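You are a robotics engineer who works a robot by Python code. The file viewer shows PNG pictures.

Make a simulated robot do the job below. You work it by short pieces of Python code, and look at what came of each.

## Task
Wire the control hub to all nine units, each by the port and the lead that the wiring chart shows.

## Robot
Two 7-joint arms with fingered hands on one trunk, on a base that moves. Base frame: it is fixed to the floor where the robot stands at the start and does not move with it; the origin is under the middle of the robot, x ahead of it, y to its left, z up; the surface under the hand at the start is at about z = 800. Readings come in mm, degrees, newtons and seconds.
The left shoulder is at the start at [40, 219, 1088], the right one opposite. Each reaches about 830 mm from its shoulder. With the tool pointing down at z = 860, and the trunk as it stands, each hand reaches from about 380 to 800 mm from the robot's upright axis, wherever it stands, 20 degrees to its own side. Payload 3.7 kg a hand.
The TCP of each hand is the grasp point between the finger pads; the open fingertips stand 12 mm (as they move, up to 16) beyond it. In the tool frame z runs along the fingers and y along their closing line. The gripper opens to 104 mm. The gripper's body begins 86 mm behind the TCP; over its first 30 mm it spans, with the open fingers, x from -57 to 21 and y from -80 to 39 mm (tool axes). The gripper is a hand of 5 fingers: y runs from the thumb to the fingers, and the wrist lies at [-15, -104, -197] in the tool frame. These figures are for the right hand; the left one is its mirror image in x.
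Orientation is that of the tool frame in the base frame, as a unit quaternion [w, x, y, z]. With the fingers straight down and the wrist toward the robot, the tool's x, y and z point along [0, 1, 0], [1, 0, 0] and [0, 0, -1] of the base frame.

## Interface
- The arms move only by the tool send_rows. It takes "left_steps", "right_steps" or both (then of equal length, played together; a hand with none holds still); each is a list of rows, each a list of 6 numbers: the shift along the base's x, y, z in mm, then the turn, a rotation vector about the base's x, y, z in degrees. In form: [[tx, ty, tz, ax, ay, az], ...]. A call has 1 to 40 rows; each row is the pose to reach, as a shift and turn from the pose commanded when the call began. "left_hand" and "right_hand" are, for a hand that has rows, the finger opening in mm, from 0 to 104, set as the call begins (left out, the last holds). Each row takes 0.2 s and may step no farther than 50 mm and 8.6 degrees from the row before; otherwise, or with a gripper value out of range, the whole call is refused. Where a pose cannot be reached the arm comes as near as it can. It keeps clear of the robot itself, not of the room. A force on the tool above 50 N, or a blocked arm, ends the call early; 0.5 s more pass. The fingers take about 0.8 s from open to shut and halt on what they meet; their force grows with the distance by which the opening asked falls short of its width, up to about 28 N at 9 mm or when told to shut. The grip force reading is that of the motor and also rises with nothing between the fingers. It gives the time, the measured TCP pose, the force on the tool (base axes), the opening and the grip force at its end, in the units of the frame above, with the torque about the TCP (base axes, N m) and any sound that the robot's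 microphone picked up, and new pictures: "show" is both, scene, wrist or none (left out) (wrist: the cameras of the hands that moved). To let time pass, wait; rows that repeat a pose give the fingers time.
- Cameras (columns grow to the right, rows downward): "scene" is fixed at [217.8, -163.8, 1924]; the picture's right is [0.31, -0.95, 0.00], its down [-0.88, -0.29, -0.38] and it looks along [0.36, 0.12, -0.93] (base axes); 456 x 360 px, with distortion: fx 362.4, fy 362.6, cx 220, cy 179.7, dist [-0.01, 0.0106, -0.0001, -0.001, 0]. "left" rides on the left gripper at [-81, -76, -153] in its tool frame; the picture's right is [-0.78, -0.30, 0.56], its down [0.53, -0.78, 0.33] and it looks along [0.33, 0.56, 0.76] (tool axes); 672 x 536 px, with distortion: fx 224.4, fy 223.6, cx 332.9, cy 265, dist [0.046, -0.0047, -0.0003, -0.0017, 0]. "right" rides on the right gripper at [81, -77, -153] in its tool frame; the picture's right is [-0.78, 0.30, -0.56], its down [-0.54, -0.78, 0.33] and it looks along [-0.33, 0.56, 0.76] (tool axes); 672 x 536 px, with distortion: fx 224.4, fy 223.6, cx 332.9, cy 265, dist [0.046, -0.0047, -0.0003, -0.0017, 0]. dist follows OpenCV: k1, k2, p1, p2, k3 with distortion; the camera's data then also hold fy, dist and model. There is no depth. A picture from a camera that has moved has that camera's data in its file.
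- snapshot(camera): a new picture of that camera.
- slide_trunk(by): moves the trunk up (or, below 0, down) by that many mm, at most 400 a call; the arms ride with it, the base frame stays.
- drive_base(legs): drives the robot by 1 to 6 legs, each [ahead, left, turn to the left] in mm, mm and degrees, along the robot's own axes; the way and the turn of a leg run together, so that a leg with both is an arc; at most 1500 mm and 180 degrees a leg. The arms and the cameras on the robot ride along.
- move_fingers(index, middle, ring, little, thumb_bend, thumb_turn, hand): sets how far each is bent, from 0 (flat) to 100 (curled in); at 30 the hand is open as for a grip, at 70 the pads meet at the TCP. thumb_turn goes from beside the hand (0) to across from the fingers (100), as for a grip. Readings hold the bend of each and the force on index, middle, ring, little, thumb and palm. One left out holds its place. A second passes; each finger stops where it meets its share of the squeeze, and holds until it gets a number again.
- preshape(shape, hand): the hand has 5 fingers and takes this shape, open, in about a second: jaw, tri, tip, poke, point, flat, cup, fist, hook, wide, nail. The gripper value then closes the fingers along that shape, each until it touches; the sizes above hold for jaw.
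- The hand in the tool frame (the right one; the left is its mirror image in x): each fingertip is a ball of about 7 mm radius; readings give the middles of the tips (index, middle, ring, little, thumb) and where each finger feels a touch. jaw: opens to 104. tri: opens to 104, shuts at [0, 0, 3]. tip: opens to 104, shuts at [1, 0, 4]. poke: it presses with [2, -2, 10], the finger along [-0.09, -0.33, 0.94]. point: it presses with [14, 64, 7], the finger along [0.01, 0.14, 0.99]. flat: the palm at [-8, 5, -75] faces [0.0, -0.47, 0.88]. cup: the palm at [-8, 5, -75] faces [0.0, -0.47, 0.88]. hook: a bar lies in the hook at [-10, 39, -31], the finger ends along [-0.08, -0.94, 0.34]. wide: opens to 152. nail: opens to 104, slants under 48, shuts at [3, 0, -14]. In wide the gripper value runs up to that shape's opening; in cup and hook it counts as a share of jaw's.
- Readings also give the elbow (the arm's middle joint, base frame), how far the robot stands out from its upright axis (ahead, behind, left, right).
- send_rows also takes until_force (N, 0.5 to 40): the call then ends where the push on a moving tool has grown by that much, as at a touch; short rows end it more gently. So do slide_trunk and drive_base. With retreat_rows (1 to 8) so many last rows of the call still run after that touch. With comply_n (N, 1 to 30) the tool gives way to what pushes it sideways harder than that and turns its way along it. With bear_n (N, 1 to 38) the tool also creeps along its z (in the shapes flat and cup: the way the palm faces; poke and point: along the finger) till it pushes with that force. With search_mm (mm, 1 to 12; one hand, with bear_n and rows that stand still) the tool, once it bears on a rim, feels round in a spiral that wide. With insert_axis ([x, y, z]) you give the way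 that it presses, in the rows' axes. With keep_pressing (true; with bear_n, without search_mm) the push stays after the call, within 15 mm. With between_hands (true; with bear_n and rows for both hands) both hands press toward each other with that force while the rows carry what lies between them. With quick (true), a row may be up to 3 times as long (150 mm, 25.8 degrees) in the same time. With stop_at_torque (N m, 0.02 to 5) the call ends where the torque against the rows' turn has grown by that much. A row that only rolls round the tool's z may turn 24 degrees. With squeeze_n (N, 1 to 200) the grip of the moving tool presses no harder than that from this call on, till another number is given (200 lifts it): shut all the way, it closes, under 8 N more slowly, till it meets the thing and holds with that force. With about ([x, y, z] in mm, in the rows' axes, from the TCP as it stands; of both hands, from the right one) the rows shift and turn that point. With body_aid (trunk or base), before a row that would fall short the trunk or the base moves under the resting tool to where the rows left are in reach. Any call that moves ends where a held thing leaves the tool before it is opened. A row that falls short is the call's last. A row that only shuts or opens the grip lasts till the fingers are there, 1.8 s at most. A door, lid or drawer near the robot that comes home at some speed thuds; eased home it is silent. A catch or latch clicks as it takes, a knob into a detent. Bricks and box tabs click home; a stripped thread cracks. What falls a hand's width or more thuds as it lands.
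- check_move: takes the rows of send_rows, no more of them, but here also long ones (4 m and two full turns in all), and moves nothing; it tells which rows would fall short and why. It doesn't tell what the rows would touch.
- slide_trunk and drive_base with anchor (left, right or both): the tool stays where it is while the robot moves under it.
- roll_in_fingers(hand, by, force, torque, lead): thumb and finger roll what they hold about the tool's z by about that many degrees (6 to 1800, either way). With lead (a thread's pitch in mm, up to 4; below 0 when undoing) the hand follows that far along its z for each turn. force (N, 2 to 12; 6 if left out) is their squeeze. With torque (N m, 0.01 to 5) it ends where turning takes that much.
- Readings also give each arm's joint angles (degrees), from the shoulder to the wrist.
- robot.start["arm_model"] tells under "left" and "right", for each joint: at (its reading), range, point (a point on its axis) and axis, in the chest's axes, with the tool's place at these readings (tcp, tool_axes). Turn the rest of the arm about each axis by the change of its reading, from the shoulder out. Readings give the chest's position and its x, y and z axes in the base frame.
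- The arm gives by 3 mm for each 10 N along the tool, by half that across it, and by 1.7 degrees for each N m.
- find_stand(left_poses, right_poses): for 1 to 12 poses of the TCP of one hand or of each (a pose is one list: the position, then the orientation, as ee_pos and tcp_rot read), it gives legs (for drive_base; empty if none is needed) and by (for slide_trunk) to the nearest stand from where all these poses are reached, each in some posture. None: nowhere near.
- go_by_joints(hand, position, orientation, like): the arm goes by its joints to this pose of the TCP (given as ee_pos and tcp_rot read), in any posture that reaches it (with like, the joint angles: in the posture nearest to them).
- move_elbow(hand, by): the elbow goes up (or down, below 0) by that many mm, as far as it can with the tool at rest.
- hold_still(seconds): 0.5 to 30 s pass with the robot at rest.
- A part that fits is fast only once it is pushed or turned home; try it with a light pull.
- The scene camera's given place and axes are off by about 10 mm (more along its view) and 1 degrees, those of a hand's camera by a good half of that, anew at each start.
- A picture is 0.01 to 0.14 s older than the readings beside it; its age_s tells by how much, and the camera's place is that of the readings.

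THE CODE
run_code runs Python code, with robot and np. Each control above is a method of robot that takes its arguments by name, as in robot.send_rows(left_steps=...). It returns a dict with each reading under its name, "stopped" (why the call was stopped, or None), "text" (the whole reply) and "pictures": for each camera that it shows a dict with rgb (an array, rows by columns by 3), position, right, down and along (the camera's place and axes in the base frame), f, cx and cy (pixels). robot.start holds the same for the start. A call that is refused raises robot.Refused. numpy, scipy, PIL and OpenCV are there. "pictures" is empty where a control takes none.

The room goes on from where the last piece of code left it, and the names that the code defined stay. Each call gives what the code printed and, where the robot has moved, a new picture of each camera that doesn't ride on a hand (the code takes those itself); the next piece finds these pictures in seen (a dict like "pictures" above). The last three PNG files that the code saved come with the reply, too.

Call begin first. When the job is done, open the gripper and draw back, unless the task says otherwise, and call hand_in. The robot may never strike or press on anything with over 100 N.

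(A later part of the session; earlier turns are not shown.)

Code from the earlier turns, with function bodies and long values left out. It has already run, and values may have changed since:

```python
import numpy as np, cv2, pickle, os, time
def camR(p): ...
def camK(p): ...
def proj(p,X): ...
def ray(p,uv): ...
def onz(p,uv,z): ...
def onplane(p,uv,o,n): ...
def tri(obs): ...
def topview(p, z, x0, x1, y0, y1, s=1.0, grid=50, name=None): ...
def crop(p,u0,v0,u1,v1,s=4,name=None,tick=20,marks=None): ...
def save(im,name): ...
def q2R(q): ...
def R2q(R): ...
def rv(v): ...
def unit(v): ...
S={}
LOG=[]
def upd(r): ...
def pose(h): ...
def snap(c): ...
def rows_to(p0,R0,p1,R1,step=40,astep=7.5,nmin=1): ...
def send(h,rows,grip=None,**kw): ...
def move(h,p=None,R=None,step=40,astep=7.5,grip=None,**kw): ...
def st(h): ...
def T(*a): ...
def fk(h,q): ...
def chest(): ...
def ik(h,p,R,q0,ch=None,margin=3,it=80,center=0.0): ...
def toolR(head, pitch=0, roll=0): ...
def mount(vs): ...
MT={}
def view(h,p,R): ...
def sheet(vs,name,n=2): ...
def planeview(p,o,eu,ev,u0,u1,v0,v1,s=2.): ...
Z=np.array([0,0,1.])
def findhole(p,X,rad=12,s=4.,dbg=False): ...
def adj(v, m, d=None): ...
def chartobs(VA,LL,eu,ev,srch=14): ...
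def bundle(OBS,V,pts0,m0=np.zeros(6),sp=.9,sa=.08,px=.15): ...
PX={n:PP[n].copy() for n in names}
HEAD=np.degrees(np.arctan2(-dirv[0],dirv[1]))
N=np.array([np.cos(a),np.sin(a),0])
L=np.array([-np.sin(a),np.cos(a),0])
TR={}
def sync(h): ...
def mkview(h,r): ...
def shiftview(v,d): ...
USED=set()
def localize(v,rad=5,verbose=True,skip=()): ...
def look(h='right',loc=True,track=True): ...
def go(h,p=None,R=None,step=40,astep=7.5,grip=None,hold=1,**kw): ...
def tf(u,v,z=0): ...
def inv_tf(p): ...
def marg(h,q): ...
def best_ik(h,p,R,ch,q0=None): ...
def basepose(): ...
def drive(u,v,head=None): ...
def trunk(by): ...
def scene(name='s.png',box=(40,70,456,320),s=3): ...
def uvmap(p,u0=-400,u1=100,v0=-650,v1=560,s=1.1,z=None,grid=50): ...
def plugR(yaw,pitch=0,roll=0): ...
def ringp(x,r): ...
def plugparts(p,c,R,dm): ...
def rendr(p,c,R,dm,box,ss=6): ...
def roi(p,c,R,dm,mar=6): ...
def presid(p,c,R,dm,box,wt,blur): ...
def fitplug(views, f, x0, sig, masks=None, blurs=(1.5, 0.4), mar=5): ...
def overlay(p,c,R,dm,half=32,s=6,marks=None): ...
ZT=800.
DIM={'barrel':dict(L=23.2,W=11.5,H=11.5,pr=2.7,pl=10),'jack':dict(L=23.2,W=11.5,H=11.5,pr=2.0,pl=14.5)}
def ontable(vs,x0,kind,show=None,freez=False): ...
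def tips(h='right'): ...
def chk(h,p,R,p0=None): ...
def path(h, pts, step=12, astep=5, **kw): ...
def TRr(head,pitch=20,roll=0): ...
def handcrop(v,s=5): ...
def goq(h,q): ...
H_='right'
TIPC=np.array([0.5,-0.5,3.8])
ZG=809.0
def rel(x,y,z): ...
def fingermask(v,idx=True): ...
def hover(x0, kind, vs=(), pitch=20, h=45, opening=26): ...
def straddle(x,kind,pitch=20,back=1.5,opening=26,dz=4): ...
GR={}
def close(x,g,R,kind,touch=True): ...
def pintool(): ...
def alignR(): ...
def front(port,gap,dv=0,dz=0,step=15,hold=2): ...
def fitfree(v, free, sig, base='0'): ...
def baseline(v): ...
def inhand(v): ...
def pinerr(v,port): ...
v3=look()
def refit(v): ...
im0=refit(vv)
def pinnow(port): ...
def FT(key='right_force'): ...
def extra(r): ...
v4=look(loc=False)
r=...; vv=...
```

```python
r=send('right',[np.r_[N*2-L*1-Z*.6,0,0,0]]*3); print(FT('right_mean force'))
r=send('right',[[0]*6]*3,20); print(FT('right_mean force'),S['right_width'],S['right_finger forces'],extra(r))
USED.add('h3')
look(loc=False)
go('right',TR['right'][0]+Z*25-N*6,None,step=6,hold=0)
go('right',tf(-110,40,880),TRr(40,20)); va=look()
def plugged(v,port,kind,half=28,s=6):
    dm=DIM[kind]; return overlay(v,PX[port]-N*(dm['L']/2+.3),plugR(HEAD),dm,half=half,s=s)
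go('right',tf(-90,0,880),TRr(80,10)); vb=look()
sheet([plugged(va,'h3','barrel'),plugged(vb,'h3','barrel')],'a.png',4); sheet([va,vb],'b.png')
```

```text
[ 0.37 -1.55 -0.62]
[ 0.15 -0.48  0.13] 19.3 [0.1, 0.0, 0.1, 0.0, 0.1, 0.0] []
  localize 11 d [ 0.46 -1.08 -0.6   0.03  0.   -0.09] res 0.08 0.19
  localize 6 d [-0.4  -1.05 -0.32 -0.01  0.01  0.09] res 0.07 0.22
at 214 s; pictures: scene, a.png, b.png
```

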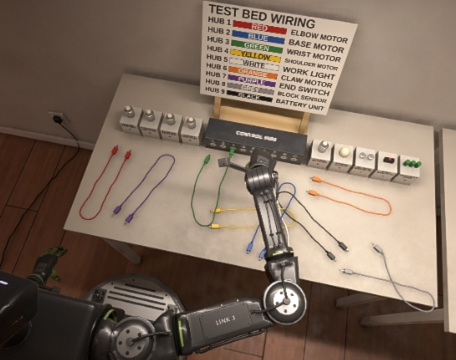

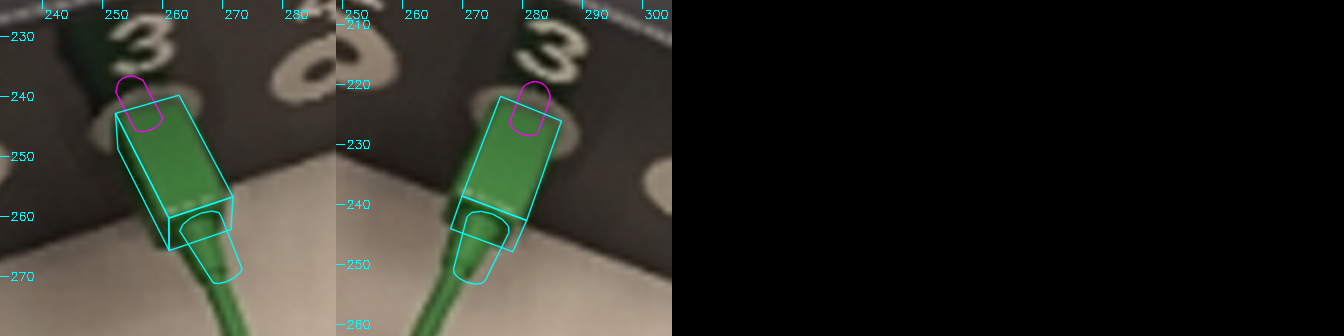

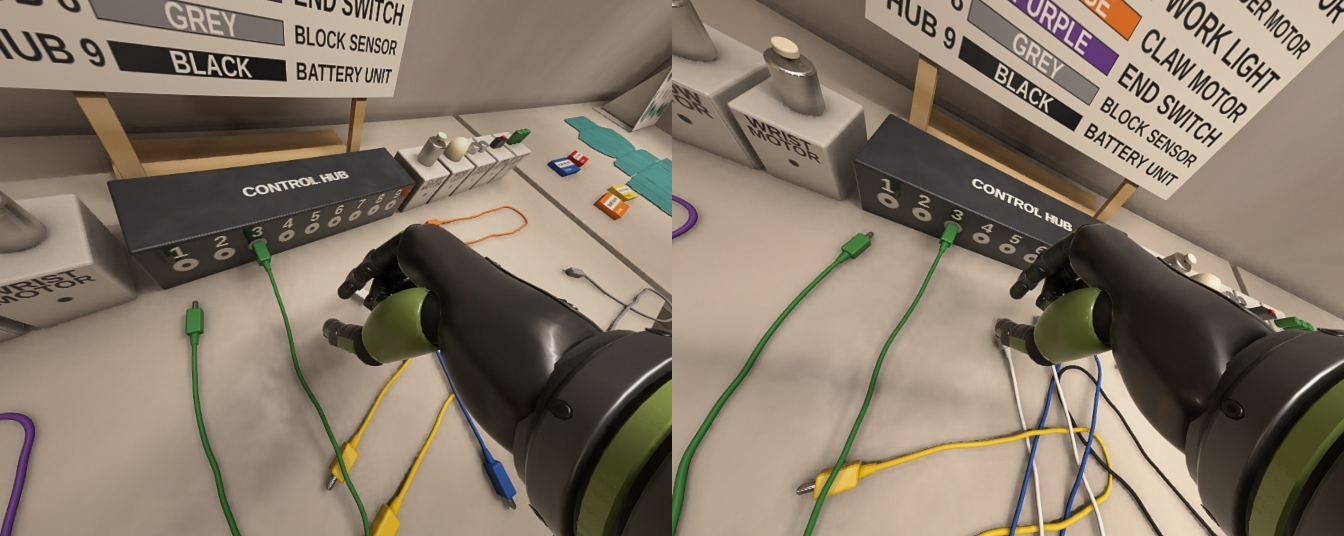

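```python
def guess(v,uv_front,uv_rear):
    a=onz(v,uv_front,ZT+8); b=onz(v,uv_rear,ZT+8); c=(a+b)/2
    return [c[0],c[1],np.degrees(np.arctan2(a[1]-b[1],a[0]-b[0]))]
def guv(u,v,head): p=tf(u,v); return [p[0],p[1],head+HEAD]
x0=guess(va,(195,308),(194,334)); print(x0,inv_tf([x0[0],x0[1],0]))
x,ims=ontable([va,vb],x0,'barrel'); print(inv_tf([x[0],x[1],0]))
sheet(ims,'a.png',4)
sheet([uvmap(va,-380,20,-50,350,1.6),uvmap(vb,-380,20,-50,350,1.6)],'b.png')
```

```text
[np.float64(713.5510705970411), np.float64(57.57876500312965), np.float64(-10.3906080661055)] [-45.08 147.33   0.  ]
  plug [713.7   58.02  -9.45 805.81] err 3.9
[-44.88 147.75   0.  ]
at 214 s; pictures: a.png, b.png
```

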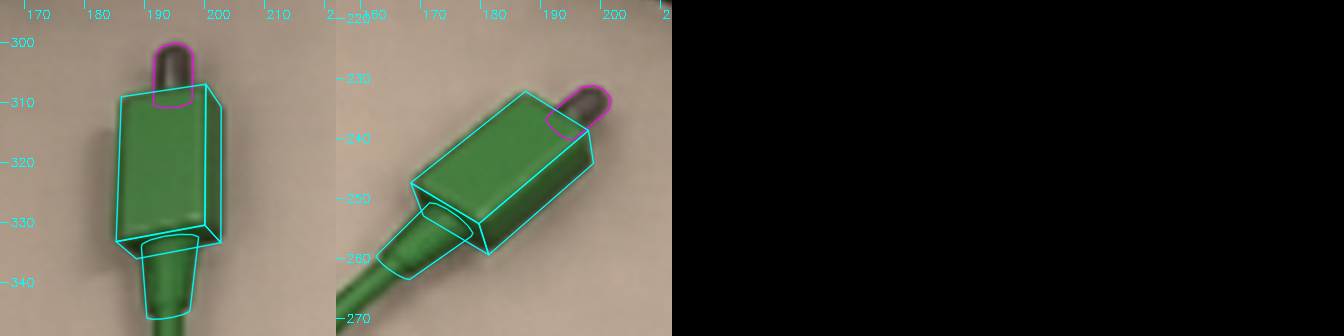

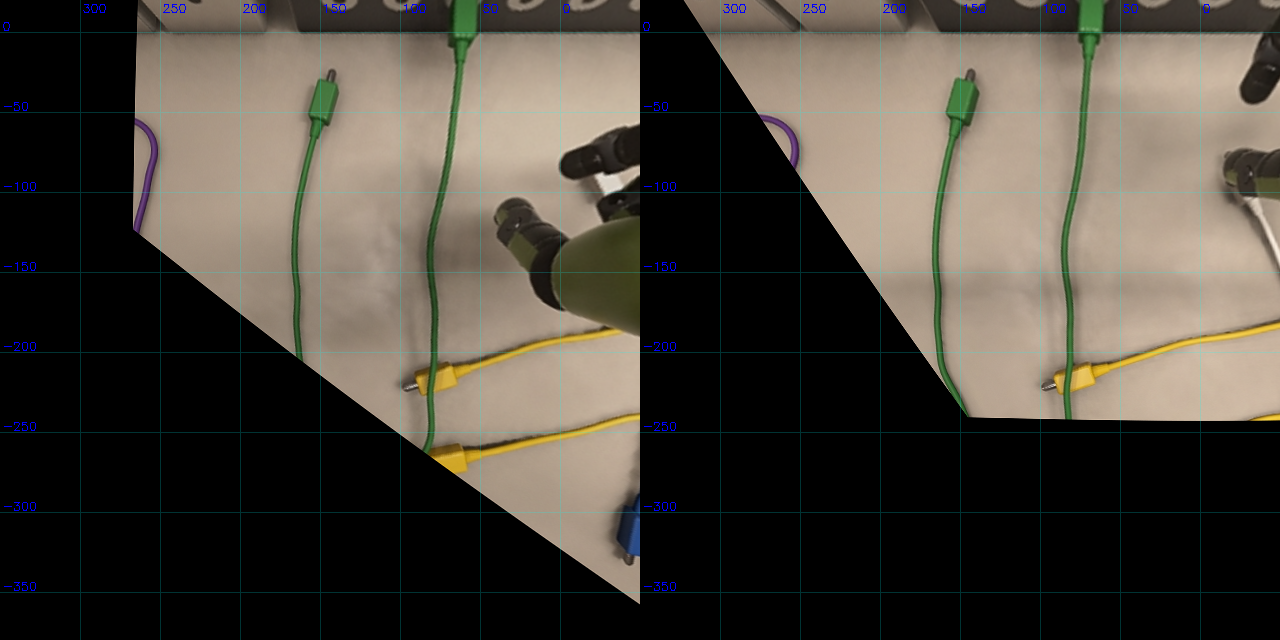

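```python
h11=r'''
def look(h='right',loc=True,track=True,k=1.0):
    v=mkview(h,robot.snapshot(camera=h))
    if loc: v=localize(v,verbose=VERB)
    if k<1:
        d=(TR[h][0]-v['tp'])*(1-k)
        if np.linalg.norm(d)<4: v=shiftview(v,np.r_[d,0,0,0])
    if track: TR[h]=(v['tp'].copy(),v['tR'].copy())
    return v
VERB=False
def straddle(x,kind,pitch=20,back=1.5,opening=26,dz=4,dyaw=-3):
    R=toolR(x[2]+dyaw,pitch); d=plugR(x[2])[:,0]
    g=np.array([x[0],x[1],ZG])-d*back
    go(H_,g+Z*20-R@TIPC,R,grip=opening,step=15,hold=0)
    go(H_,g+Z*dz-R@TIPC,R,step=6,hold=2)
    v=look(k=.5)
    # see the plug once more from here: the error of the camera's place drops out
    f=lambda y,p:(np.array([y[0],y[1],ZT+6]),plugR(x[2]),DIM[kind])
    y,e=fitplug([v],f,x[:2],[2,2],masks=[fingermask(v)])
    g2=np.array([y[0],y[1],ZG])-d*back
    print('  straddle: plug moved by',y-x[:2],'err',round(e,1),'hand off',g2+Z*dz-(v['tp']+v['tR']@TIPC),'ff',S['right_finger forces'])
    im=overlay(v,*f(y,v),half=28,marks=[proj(v,v['tp']+v['tR']@t) for t in tips()])
    if np.linalg.norm(y-x[:2])<3: g=(g+2*g2)/3
    return g,R,im
def pick(x0,kind,vs=(),pitch=20,opening=26,lift=15):
    x,ims,v=hover(x0,kind,vs,pitch,opening=opening)
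    if np.linalg.norm(x[:2]-np.array(x0[:2]))>6 or abs(x[2]-x0[2])>12: print('  fit far from the guess'); sheet(ims,'p.png',4); return False
    g,R,im=straddle(x,kind,pitch,opening=opening); ims=[ims[-1],im]
    if max(S['right_finger forces'])>1: sheet(ims,'p.png',4); return False
    im=close(x,g,R,kind)
    if im is None: sheet(ims,'p.png',4); return False
    ims.append(im)
    go(H_,TR[H_][0]+Z*lift,None,step=6,hold=1); v=look(k=.5); ims.append(baseline(v)); sheet(ims,'p.png',4)
    return S['right_finger forces'][0]>5
def approach(port,gaps=(55,25,6)):
    ims=[]
    for i,gp in enumerate(gaps):
        front(port,gp,step=15 if i<2 else 8); v=look(k=.7 if i==0 else .45)
        if gp>10: ims.append(refit(v))
        else: ims.append(overlay(v,v['tp']+v['tR']@GR['c'],v['tR']@GR['R'],DIM[GR['kind']],half=28))
        print('  gap',gp,'pin',pinerr(v,port),'F',FT('right_mean force'))
    return ims
def depth(port):
    v=look(loc=False); return (pinerr(v,port)*2+pinnow(port))/3
def feel(port):
    front(port,3,step=3)
    r=send(H_,[np.r_[N*i*1.0,0,0,0] for i in range(1,17)],until_force=4)
    e=depth(port); print('  felt',e,FT(),extra(r)[1:]); return e,r
def home(port,fmax=15,step=1.5):
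    snapd=False;n=0
    for i in range(24):
        F=FT('right_mean force') if i else FT()*0
        lat=np.clip(F[1:]*0.15,-.4,.4)*(np.abs(F[1:])>1.0)
        r=send(H_,[np.r_[N*step+L*lat[0]+Z*lat[1],0,0,0]]*3); F=FT('right_mean force'); ex=extra(r); e=depth(port)
        print('   ',e,F,ex)
        if any('snap' in x or 'click' in x for x in ex): snapd=True
        if snapd: n+=1
        if (snapd and (F[0]<-11 or n>2)) or F[0]<-fmax or r['stopped']: break
    return snapd
def unload(target=0.):
    for i in range(10):
        F=FT('right_mean force'); e=F-np.array([target,0,0])
        if np.abs(e).max()<0.8: break
        d=np.clip(e*np.array([.45,.35,.35]),-3,3)
        r=send(H_,[np.r_[N*d[0]+L*d[1]+Z*d[2],0,0,0]]*3)
        if extra(r): print('   ',extra(r))
    return FT('right_mean force')
def finish(port,opening=20,pull=2.5):
    print('  unloaded',unload(),depth(port))
    if pull: print('  pull',unload(pull),depth(port)); unload(-1.0)
    r=send(H_,[[0]*6]*3,opening); print('  open',S['right_width'],S['right_finger forces'],FT('right_mean force'),extra(r))
    USED.add(port); look(loc=False)
    go(H_,TR[H_][0]+Z*28-N*6,None,step=6,hold=0)
    v_=inv_tf(PX[port])[1]
    go(H_,tf(-105,v_-35,885),TRr(45,18)); v=look()
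    return v,plugged(v,port,GR['kind'])
'''
open('h11.py','w').write(h11); exec(h11)
go('right',tf(-110,60,900),TRr(40,20))
drive(-660,470)
ok=pick(x[:3],'barrel',[va,vb]); print(ok); st('right')
if ok:
    go('right',TR['right'][0]+Z*15-N*25,None,step=10,hold=0)
    ims=approach('wrist'); sheet(ims,'a.png',4); st('right')
```

```text
base [-657.57  469.64] 6.0
  plug [713.79  58.02  -9.56 805.63] err 5.5
  straddle: plug moved by [0.69 0.36] err 8.1 hand off [ 1.78  0.57 -1.14] ff [0.1, 0.0, 0.0, 0.1, 0.0, 0.1]
  stopped: stopped in row 7 (right hand): the force on the tool changed by as much as was asked; the commanded pose now lies on the row's line, as far along as the tool got
  touch z 807.9 ff [0.0, 0.1, 0.0, 0.0, 0.1, 0.1]
  closed w 7.5 ff [27.4, 0.0, 0.0, 0.0, 27.4, 0.1] plug [713.39  56.85  -4.93] in tool [-0.02  0.78  7.47] [ 0.93 -0.13  0.34] err 10.1 tips (array([ 0.9, 10.9,  3.6]), array([-0.9, -9.6,  1.6])) [[0.1, 7.3, 3.1], None, None, None, [-1.2, -5.1, 3.2]]
  baseline [-0.65 -0.11 -1.9 ] 10.5 c [-0.61  1.03  7.25] axis [ 0.93 -0.1   0.34] off-normal deg 0.9 -3.4
True
right t 228.1 pos [711.4, 57.3, 827.9] q [0.02, 0.979, -0.108, 0.172] F [0.6, 0.3, -1.0] w 7.5 gf 28.4 ff [27.3, 0.0, 0.0, 0.1, 27.4, 0.1] J [80.0, 28.4, -87.1, 64.9, 46.7, -105.6, 148.9]
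  refit [  2.29  -0.27 -13.87] 9.8
  gap 55 pin [-51.4   -5.8    0.33] F [-0.11  0.   -0.35]
  refit [  1.71  -0.08 -12.19] 8.7
  gap 25 pin [-26.46   0.81   0.53] F [-0.57 -0.05  0.26]
  gap 6 pin [-5.87 -0.08  0.45] F [-0.34  0.06 -0.57]
right t 233.9 pos [721.2, 125.6, 843.2] q [-0.02, 0.978, 0.113, 0.174] F [-0.4, -0.1, 0.3] w 6.8 gf 28.1 ff [26.7, 0.0, 0.0, 0.1, 26.8, 0.0] J [82.0, 29.8, -89.3, 77.0, 44.0, -96.8, 136.5]
at 235 s; pictures: scene, p.png, a.png
```

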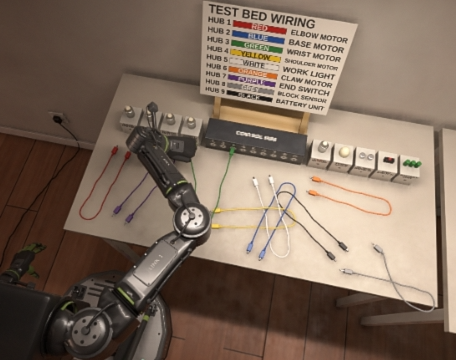

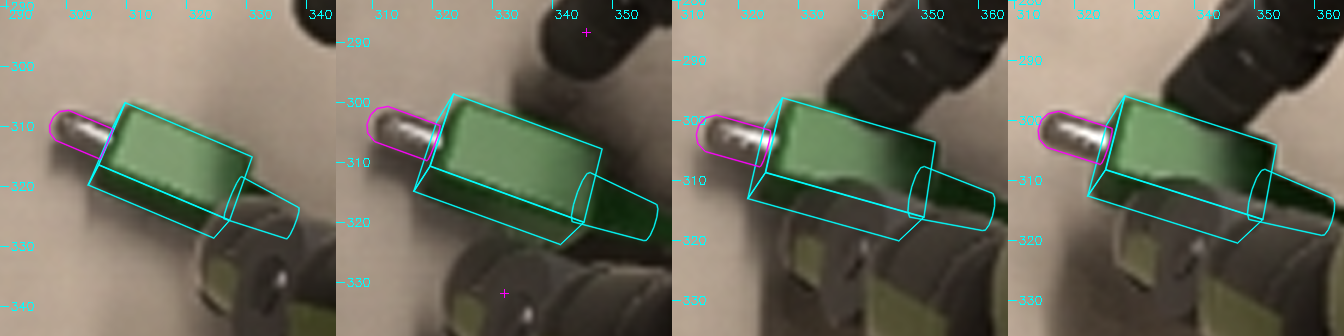

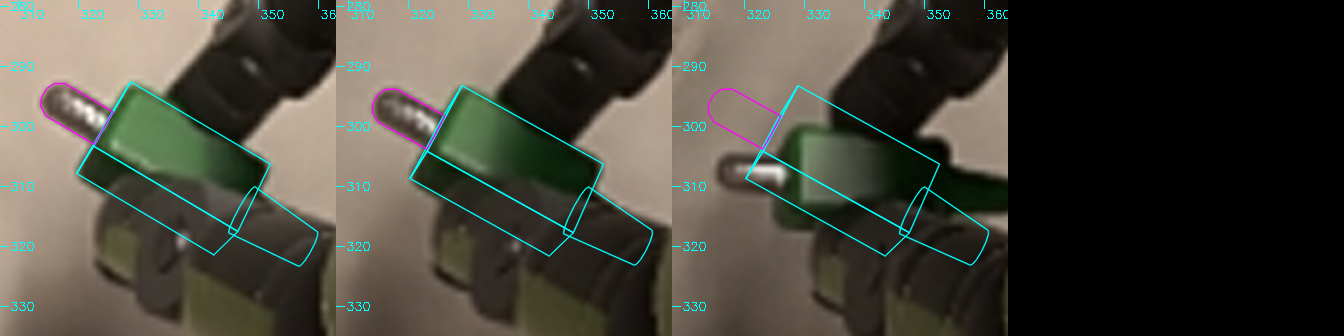

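```python
print(tips(),S['right_touch'],S['right_bend'])
front('wrist',30,step=8); vv=look(k=.5); ims=[handcrop(vv,3.7)]; print(tips(),S['right_finger forces'])
for sq in [18,12,8]:
    r=send('right',[[0]*6]*5,0,squeeze_n=sq); vv=look(k=.5); ims.append(handcrop(vv,3.7)); print(sq,tips(),S['right_finger forces'],S['right_width'],S['right_grip_force'],extra(r))
sheet(ims,'a.png',4)
```

```text
(array([ 0.3, 10.4,  3.3]), array([ -2. , -10.1,   2.8])) [[-0.2, 7.5, 3.3], None, None, None, [-0.8, -6.0, 3.3]] [67.0, 100.0, 100.0, 100.0, 68.0, 100.0]
(array([ 1.2, 10.1,  3. ]), array([  5.7, -10. ,   3.1])) [25.2, 0.0, 0.0, 0.0, 25.2, 0.0]
18 (array([ 1.7, 10.2,  3.6]), array([ -1.7, -11.6,   3. ])) [17.4, 0.1, 0.0, 0.1, 17.2, 0.1] 7.5 18.2 []
12 (array([ 0.5, 10. ,  3.8]), array([  0.9, -12.4,   3.3])) [11.8, 0.0, 0.0, 0.0, 11.8, 0.0] 7.6 12.3 []
8 (array([ 0.5, 10. ,  3.8]), array([  0.6, -13.1,   2.4])) [7.8, 0.0, 0.0, 0.1, 7.7, 0.0] 8.3 8.3 []
at 241 s; pictures: scene, a.png
```

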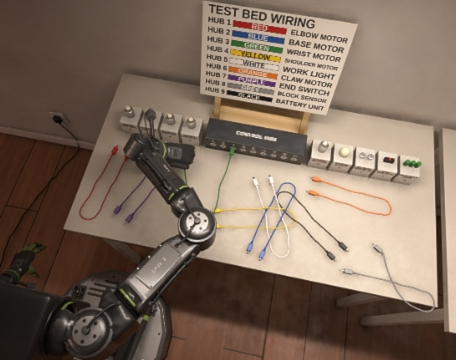

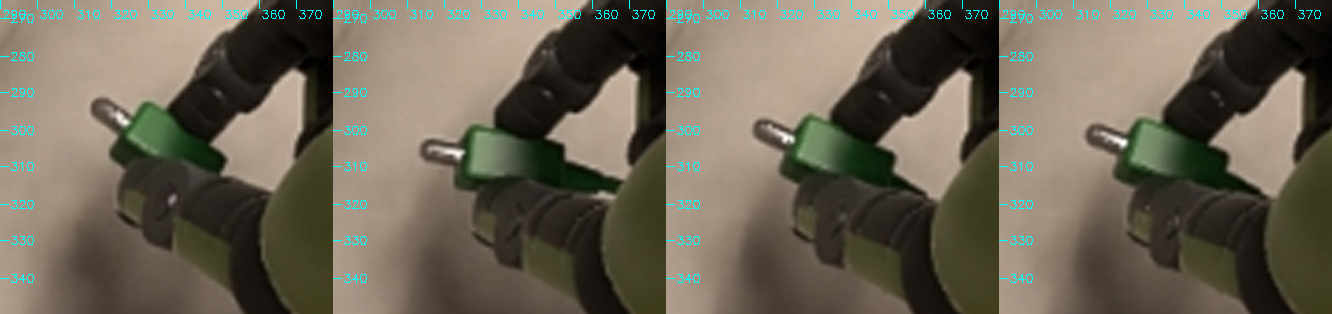

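```python
ims=[]
for sq in [8,12]:
    for i in range(4):
        r=send('right',[np.r_[N*(3 if i%2 else -3),0,0,0]]*6,0 if i==0 else None,squeeze_n=sq); vv=look(k=.5); ims.append(handcrop(vv,3.7)); print(sq,S['time'],tips(),S['right_finger forces'][0],S['right_width'])
sheet(ims,'a.png',4)
```

```text
8 242.4 (array([ 0.5, 10. ,  3.8]), array([  0.3, -12.3,   3.1])) 7.9 8.1
8 243.7 (array([ 0.5, 10. ,  3.8]), array([  0.3, -12.3,   3.1])) 7.9 8.1
8 245.0 (array([ 0.5, 10. ,  3.8]), array([  0.3, -12.3,   3.1])) 7.9 8.1
8 246.3 (array([ 0.5, 10. ,  3.8]), array([  0.3, -12.3,   3.1])) 7.8 8.1
12 247.6 (array([ 0.7, 10.8,  4.3]), array([  0.3, -12.3,   3.1])) 11.1 7.5
12 248.9 (array([ 0.7, 10.8,  4.3]), array([  0.3, -12.3,   3.1])) 10.9 7.6
12 250.2 (array([ 0.7, 10.8,  4.3]), array([  0.3, -12.3,   3.1])) 11.0 7.6
12 251.5 (array([ 0.7, 10.8,  4.3]), array([  1.2, -12.7,   3.2])) 10.9 7.6
at 252 s; pictures: scene, a.png
```

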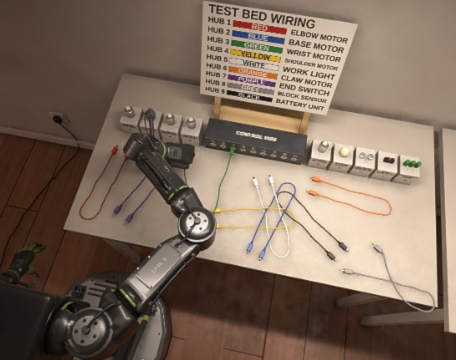

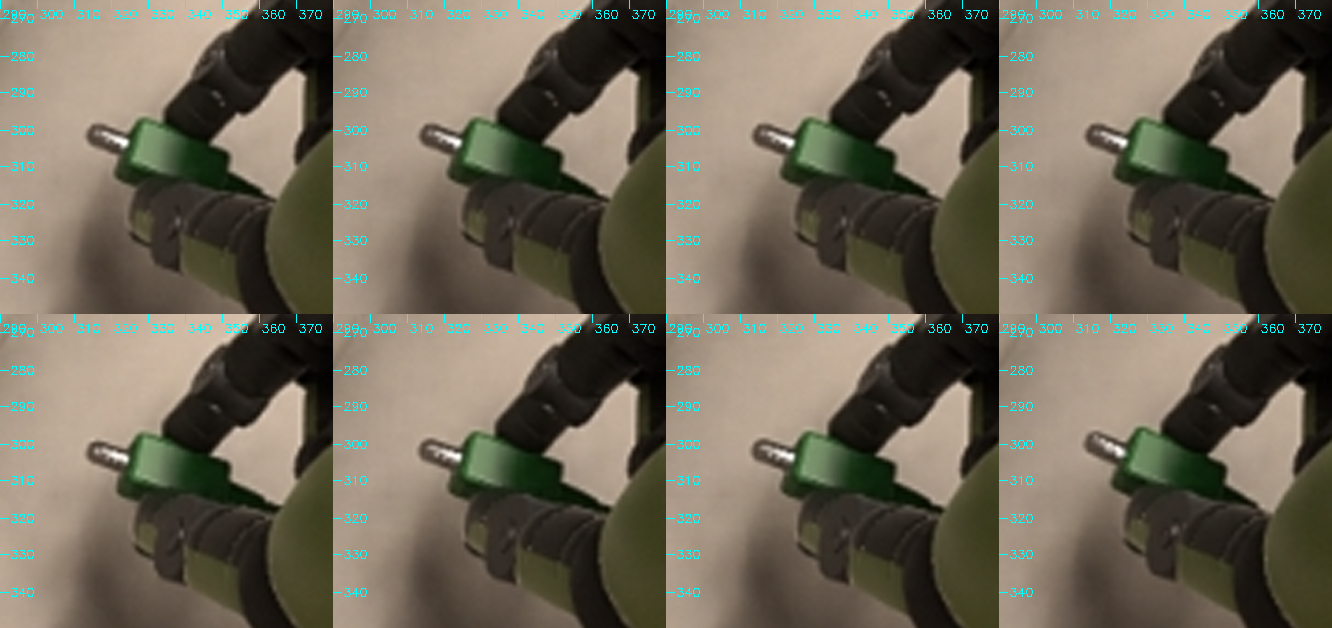

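```python
r=send('right',[[0]*6]*6,0,squeeze_n=8)
ims=approach('wrist',(50,22,6)); print(tips(), GR['R'][:,0])
e,r=feel('wrist')
vv=look(loc=False); ims.append(overlay(vv,vv['tp']+vv['tR']@GR['c'],vv['tR']@GR['R'],DIM['barrel'],half=28)); sheet(ims,'a.png',4)
```

```text
refit [ 1.08  1.67 -6.44] 10.4
  gap 50 pin [-49.88   3.68  -0.72] F [-0.16  0.15  0.28]
  refit [ 1.06  1.67 -5.89] 11.3
  gap 22 pin [-22.53  -0.16   0.08] F [ 0.15 -0.31 -0.15]
  gap 6 pin [-6.69  0.71  0.06] F [ 0.11 -0.25 -0.37]
(array([ 0.7, 10.8,  4.3]), array([  0.4, -12.3,   3.7])) [0.94 0.   0.34]
  stopped: stopped in row 10 (right hand): the force on the tool changed by as much as was asked; the commanded pose now lies on the row's line, as far along as the tool got
  felt [ 3.94 -0.04  0.46] [-2.01 -0.88 -0.1 ] []
at 260 s; pictures: scene, a.png
```

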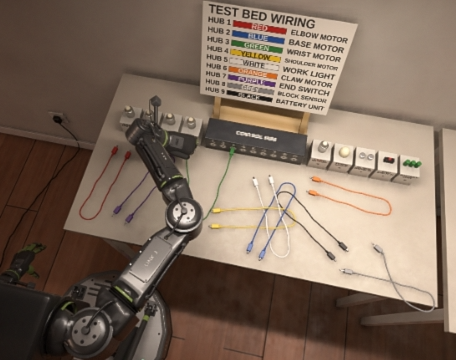

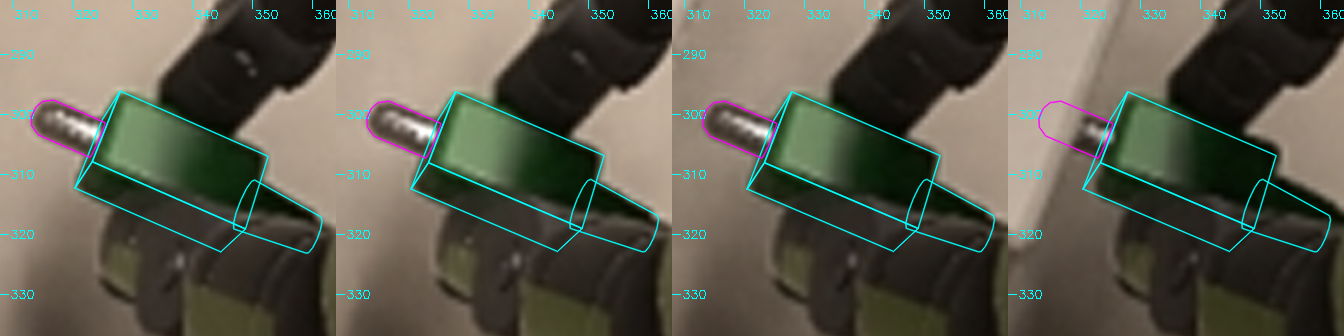

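```python
def home(port,fmax=15,step=1.5,sq=17):
    snapd=False;n=0; pl=DIM[GR['kind']]['pl']; log=[]
    send(H_,[[0]*6]*3,0,squeeze_n=sq)
    for i in range(24):
        F=FT('right_mean force')
        lat=np.clip(F[1:]*0.15,-.4,.4)*(np.abs(F[1:])>1.0)
        r=send(H_,[np.r_[N*step+L*lat[0]+Z*lat[1],0,0,0]]*3); F=FT('right_mean force'); ex=extra(r); e=depth(port)
        log.append('%.1f:%.1f%s'%(e[0],-F[0],ex if ex else ''))
        if any('snap' in x or 'click' in x for x in ex): snapd=True
        if snapd: n+=1
        if (snapd and (F[0]<-11 or n>2)) or F[0]<-fmax or r['stopped'] or e[0]>pl+4: break
    print('  home',' '.join(log),'| lat',e[1:],F[1:])
    return snapd
ok=home('wrist')
vv=look(loc=False); ims=[overlay(vv,vv['tp']+vv['tR']@GR['c'],vv['tR']@GR['R'],DIM['barrel'],half=28)]
if ok:
    va,im=finish('wrist'); ims.append(im); sheet([va],'b.png',1)
sheet(ims,'a.png',4)
```

```text
home 4.3:2.8 5.9:4.5 6.7:6.2 7.5:9.1 6.8:12.8 8.7:13.8 9.2:16.4 | lat [-1.17  1.52] [0.28 0.68]
at 266 s; pictures: scene, a.png
```

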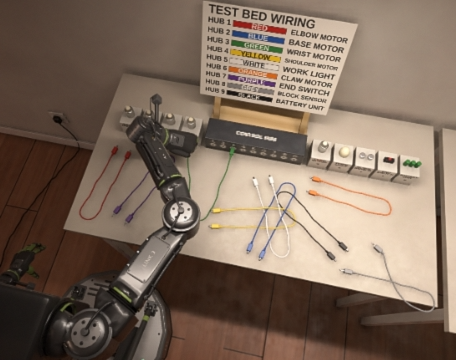

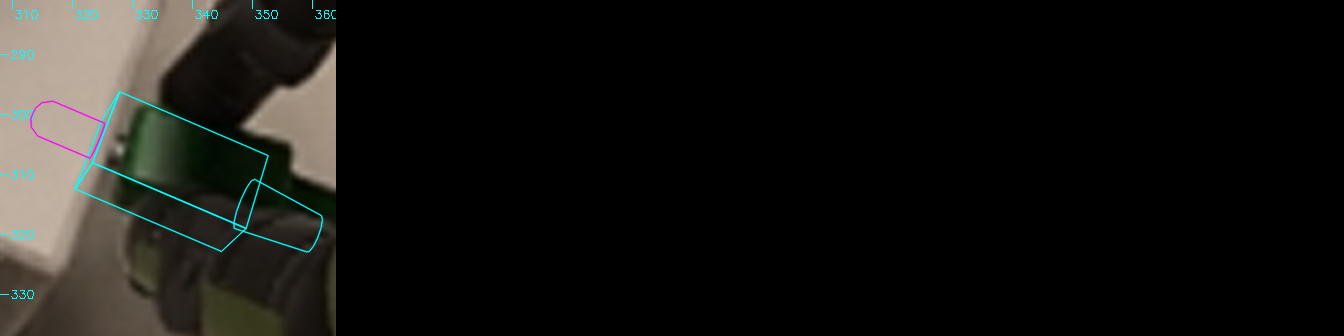

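```python
print(tips(),S['right_touch'],S['right_torque'])
ims=[handcrop(vv,5)]
print(unload(-1.0),depth('wrist'),tips(),S['right_touch'],S['right_torque'])
vv=look(loc=False); ims.append(handcrop(vv,5))
x_,e_,(c_,R_),im=fitfree(vv,[0,1,2,3,4],[2,2,2,6,10],base=''); print(x_,e_)
sheet(ims,'a.png',3); sheet([im],'c.png',1); sheet([vv],'b.png',1)
```

```text
(array([ 0.7, 10.8,  4.3]), array([ -3.3, -11.2,   3.6])) [[0.4, 6.9, 4.6], None, None, None, [-2.5, -5.8, 3.3]] [-0.01, 0.08, -0.01]
[-0.3  -0.03 -0.69] [ 5.72  1.38 -0.18] (array([0.9, 9.9, 3.9]), array([  2.2, -10.4,   3.8])) [[0.5, 7.6, 3.8], None, None, None, [0.7, -5.6, 2.6]] [-0.01, -0.02, 0.03]
[ 0.78  0.56 -0.16 -2.2  -2.82] 9.687028570884701
at 271 s; pictures: scene, a.png, c.png, b.png
```

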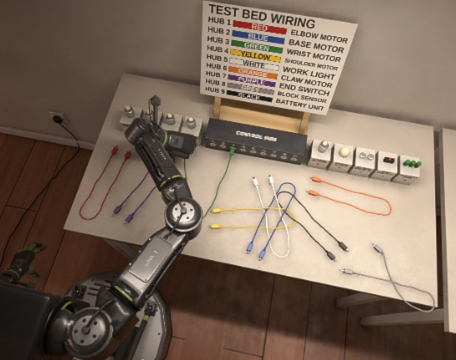

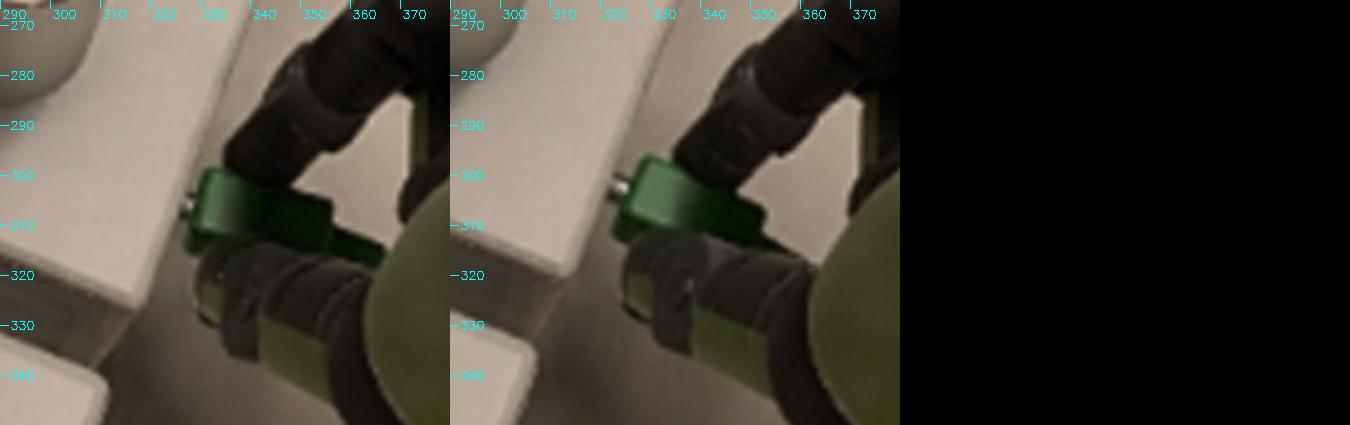

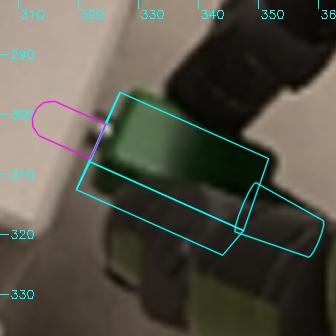

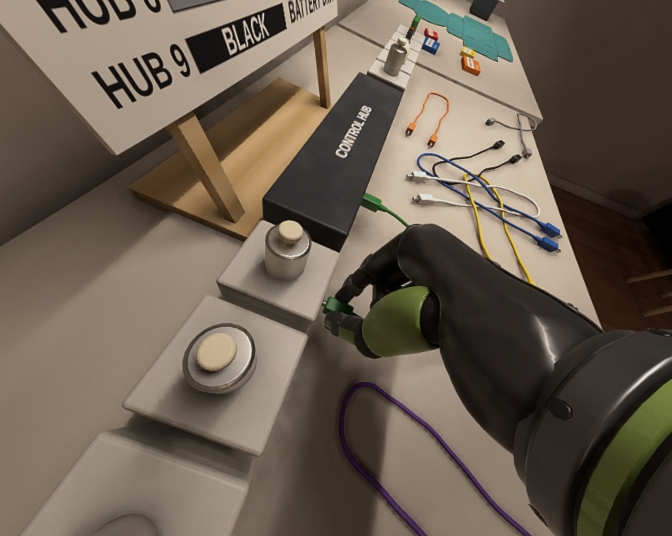

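```python
def home(port,fmax=16,step=1.5,sq=17,kl=0.22,pics=None):
    snapd=False;n=0; pl=DIM[GR['kind']]['pl']; log=[]
    send(H_,[[0]*6]*3,0,squeeze_n=sq); ims=[]
    for i in range(24):
        F=FT('right_mean force')
        el=F[1]-kl*(F[0]-2.0); lv=float(np.clip(el*0.35,-.3,.7)); lz=float(np.clip(F[2]*.1,-.2,.2))*(abs(F[2])>1.5)
        if snapd: lv=0
        r=send(H_,[np.r_[N*step+L*lv+Z*lz,0,0,0]]*3); F=FT('right_mean force'); ex=extra(r)
        v=look(loc=False); e=(pinerr(v,port)*2+pinnow(port))/3; ti,tt=tips()
        ims.append(crop(v,305,280,365,335,3.7,tick=0))
        log.append('%.1f:%.1f(%.1f,%.1f|%.1f)%s'%(e[0],-F[0],F[1],F[2],tt[0]-ti[0],ex if ex else ''))
        if any('snap' in x or 'click' in x for x in ex): snapd=True
        if snapd: n+=1
        if (snapd and (F[0]<-11 or n>2)) or F[0]<-fmax or r['stopped'] or e[0]>pl+6: break
    print('  home',' '.join(log),'| lat',e[1:])
    if pics or not snapd: sheet(ims,'h.png',6)
    return snapd
ok=home('wrist',pics=True)
if ok:
    va,im=finish('wrist'); sheet([im],'a.png',4); sheet([va],'b.png',1)
```

```text
home 6.2:1.9(-1.0,-0.3|0.7) 6.3:3.1(-0.5,-1.1|-1.4) 7.8:6.5(-0.3,-0.5|-1.6) 8.1:8.8(-1.2,0.3|-1.6) 7.6:10.1(-1.5,0.1|-1.6) 9.1:11.9(-1.4,1.4|-2.7) 9.4:14.7(-2.0,0.8|-2.7) 13.1:14.5(-3.7,1.5|-1.8)['heard: snap'] | lat [0.15 0.23]
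  unloaded [0.32 0.77 0.72] [11.19  0.44 -0.8 ]
  pull [ 2.95 -0.33  0.32] [10.02  1.08 -1.09]
  open 19.6 [0.1, 0.1, 0.1, 0.0, 0.1, 0.0] [-0.27 -0.32  0.06] []
at 297 s; pictures: scene, h.png, a.png, b.png
```

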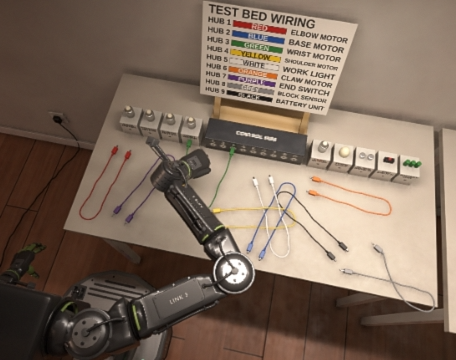

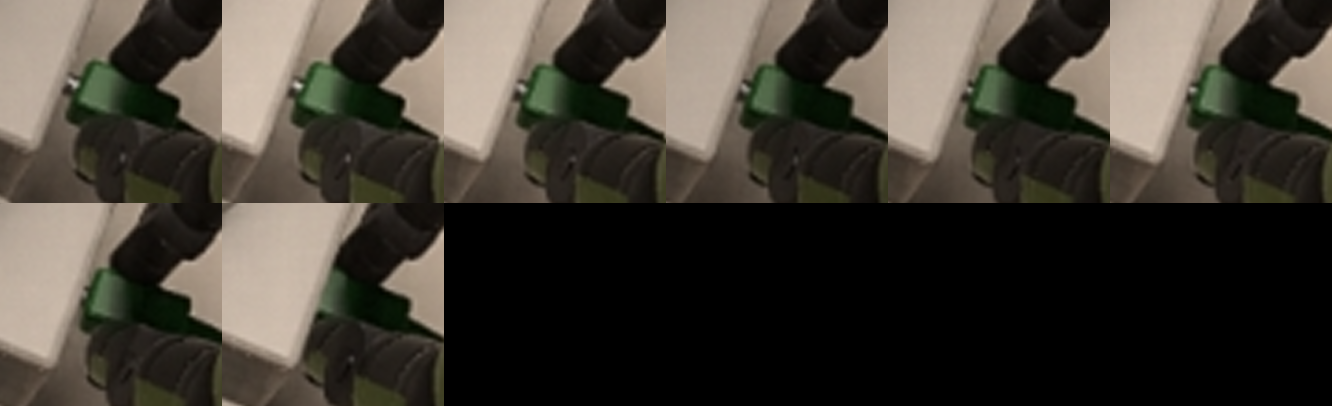

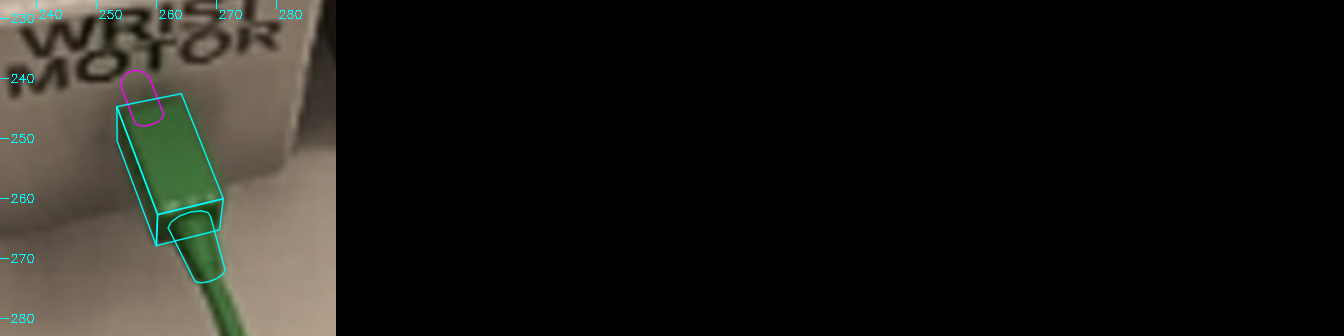

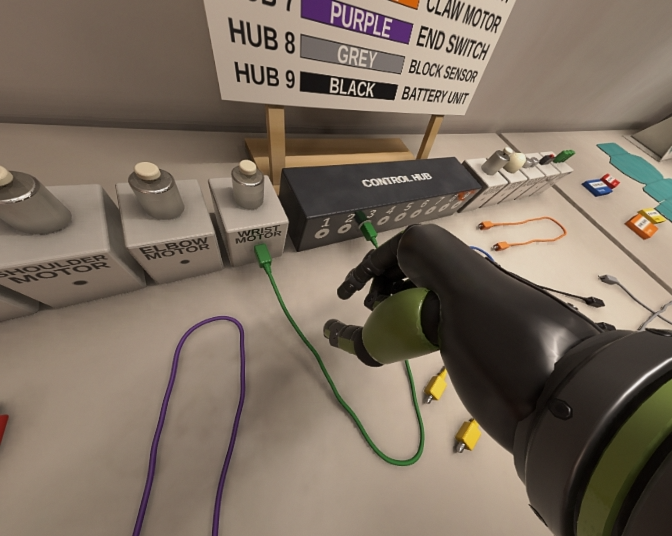

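```python
def close(x,g,R,kind,touch=True,sq=8):
    go(H_,g+Z*3-R@TIPC,R,step=3,hold=0)
    if touch:
        r=send_q([[0,0,-i*.8,0,0,0] for i in range(1,13)],until_force=2.0)
        v=look(); zt=(v['tp']+v['tR']@TIPC)[2]; print('  touch z',round(zt,1),'ff',S['right_finger forces'])
        if zt>811.5: print('  TOO HIGH'); return None
        send(H_,[[0,0,.5,0,0,0]])
    send(H_,[[0]*6]*8,0,squeeze_n=sq)
    v=look(); dm=DIM[kind]
    f=lambda y,p:(np.array([y[0],y[1],ZT+6]),plugR(y[2]),dm)
    y,e=fitplug([v],f,x[:3],[2,2,5],masks=[fingermask(v)])
    c,Rp,_=f(y,v)
    GR.update(c=v['tR'].T@(c-v['tp']),R=v['tR'].T@Rp,kind=kind,v0=v)
    GR['c0'],GR['R0']=GR['c'].copy(),GR['R'].copy()
    print('  closed w',S['right_width'],'ff',S['right_finger forces'],'plug',y,'in tool',GR['c'],GR['R'][:,0],'err',round(e,1),'tips',tips())
    return overlay(v,c,Rp,dm,half=28)
def send_q(rows,grip=None,**kw):
    a={'right_steps':[list(map(float,r)) for r in rows]}
    if grip is not None: a['right_hand']=float(grip)
    r=upd(robot.send_rows(**a,**kw)); LOG.append(r['text']); return r
def survey(x0,kind,dh=(55,30),pitch=15,h=85):
    # two looks from the sides before the hover
    vs=[]
    for k in dh:
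        R=toolR(x0[2]+k if x0[2]-HEAD<100 else x0[2]-k,pitch)
        go(H_,np.array([x0[0],x0[1],ZT+h])-R[:,0]*np.array([1,1,0])*35,R,grip=26); vs.append(look())
    x,ims=ontable(vs,x0,kind); return x,ims,vs
go('right',tf(-110,200,920),TRr(45,18))
drive(-660,590)
x,ims,vs=survey(guv(-80,415,-3),'barrel'); sheet(ims,'a.png',4)
ok=pick(x[:3],'barrel',vs); print(ok); st('right')
```

```text
base [-656.51  590.7 ] 6.1
  plug [645.93 317.45  -3.28 805.6 ] err 4.7
  plug [645.73 317.45  -3.37 805.99] err 5.8
  straddle: plug moved by [-0.7   0.42] err 11.2 hand off [-2.1  -0.09  1.13] ff [0.0, 0.1, 0.1, 0.0, 0.0, 0.0]
  touch z 809.7 ff [0.0, 0.1, 0.0, 0.1, 0.0, 0.0]
  closed w 7.4 ff [8.1, 0.0, 0.1, 0.1, 8.0, 0.0] plug [645.74 315.69  -3.52] in tool [0.97 0.65 8.34] [ 0.94 -0.05  0.34] err 10.0 tips (array([ 0.8, 12.2,  4.2]), array([ -0.2, -11.3,   2.6]))
  baseline [-0.15  0.13 -0.05] 9.1 c [0.82 0.52 8.28] axis [ 0.94 -0.05  0.34] off-normal deg 1.0 -2.8
True
right t 313.8 pos [642.0, 315.3, 828.6] q [0.009, 0.984, -0.053, 0.172] F [0.4, 0.5, 0.3] w 7.4 gf 8.0 ff [8.0, 0.0, 0.0, 0.0, 8.0, 0.0] J [79.7, 16.9, -89.9, 73.9, 50.9, -113.3, 161.6]
at 314 s; pictures: scene, a.png, p.png
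```

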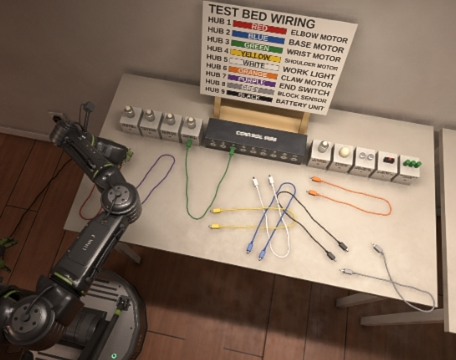

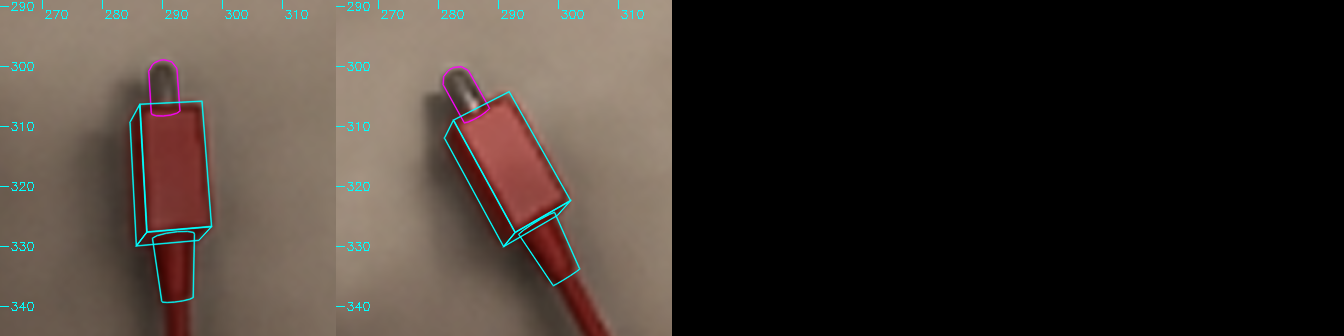

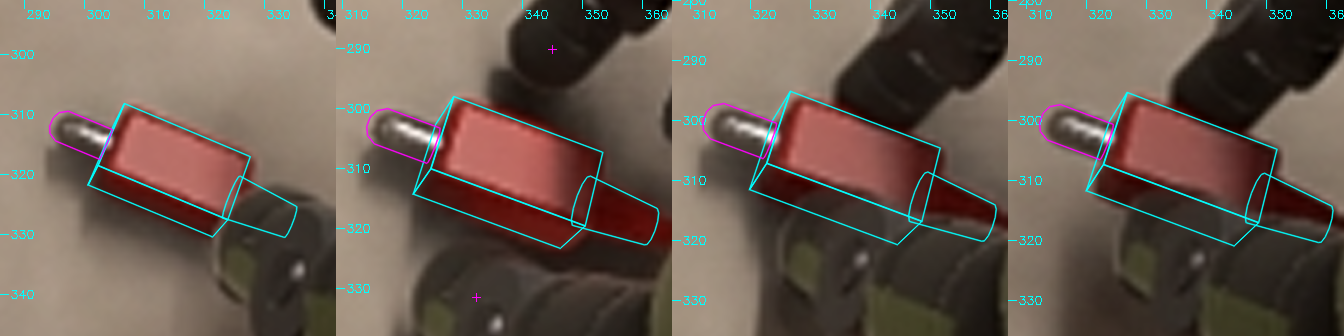

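```python
def fixheight():
    dn=np.array([-np.sin(np.radians(20)),0,np.cos(np.radians(20))]); e=(GR['c0']-TIPC)@dn-3.0
    rayd=unit(GR['c0']-MT['right']); GR['c0']=GR['c0']-rayd*e/(rayd@dn); GR['c']=GR['c0'].copy(); print('  height fix',round(e,1))
fixheight(); baseline(GR['vb'])
path('right',[(tf(-110,390,930),TRr(-5,35)),(tf(-120,300,1020),TRr(-10,45)),(tf(-110,190,960),TRr(-15,35)),(tf(-95,140,880),TRr(-5,22))],step=14)
s_=scene(); v=look(); sheet([v],'b.png',1); sheet([overlay(v,v['tp']+v['tR']@GR['c'],v['tR']@GR['R'],DIM['barrel'],half=28)],'a.png',4); st('right')
```

```text
height fix 1.1
  baseline [ 0.    0.02 -0.09] 9.1 c [1.32 0.03 7.29] axis [ 0.94 -0.04  0.34] off-normal deg 1.1 -2.8
right t 321.8 pos [667.5, 44.1, 878.7] q [-0.002, 0.982, 0.01, 0.19] F [-0.1, -0.1, -0.8] w 6.7 gf 8.1 ff [8.5, 0.0, 0.0, 0.0, 8.6, 0.0] J [94.6, 55.4, -104.1, 87.0, 51.6, -88.9, 137.7]
at 322 s; pictures: scene, s.png, b.png, a.png
```

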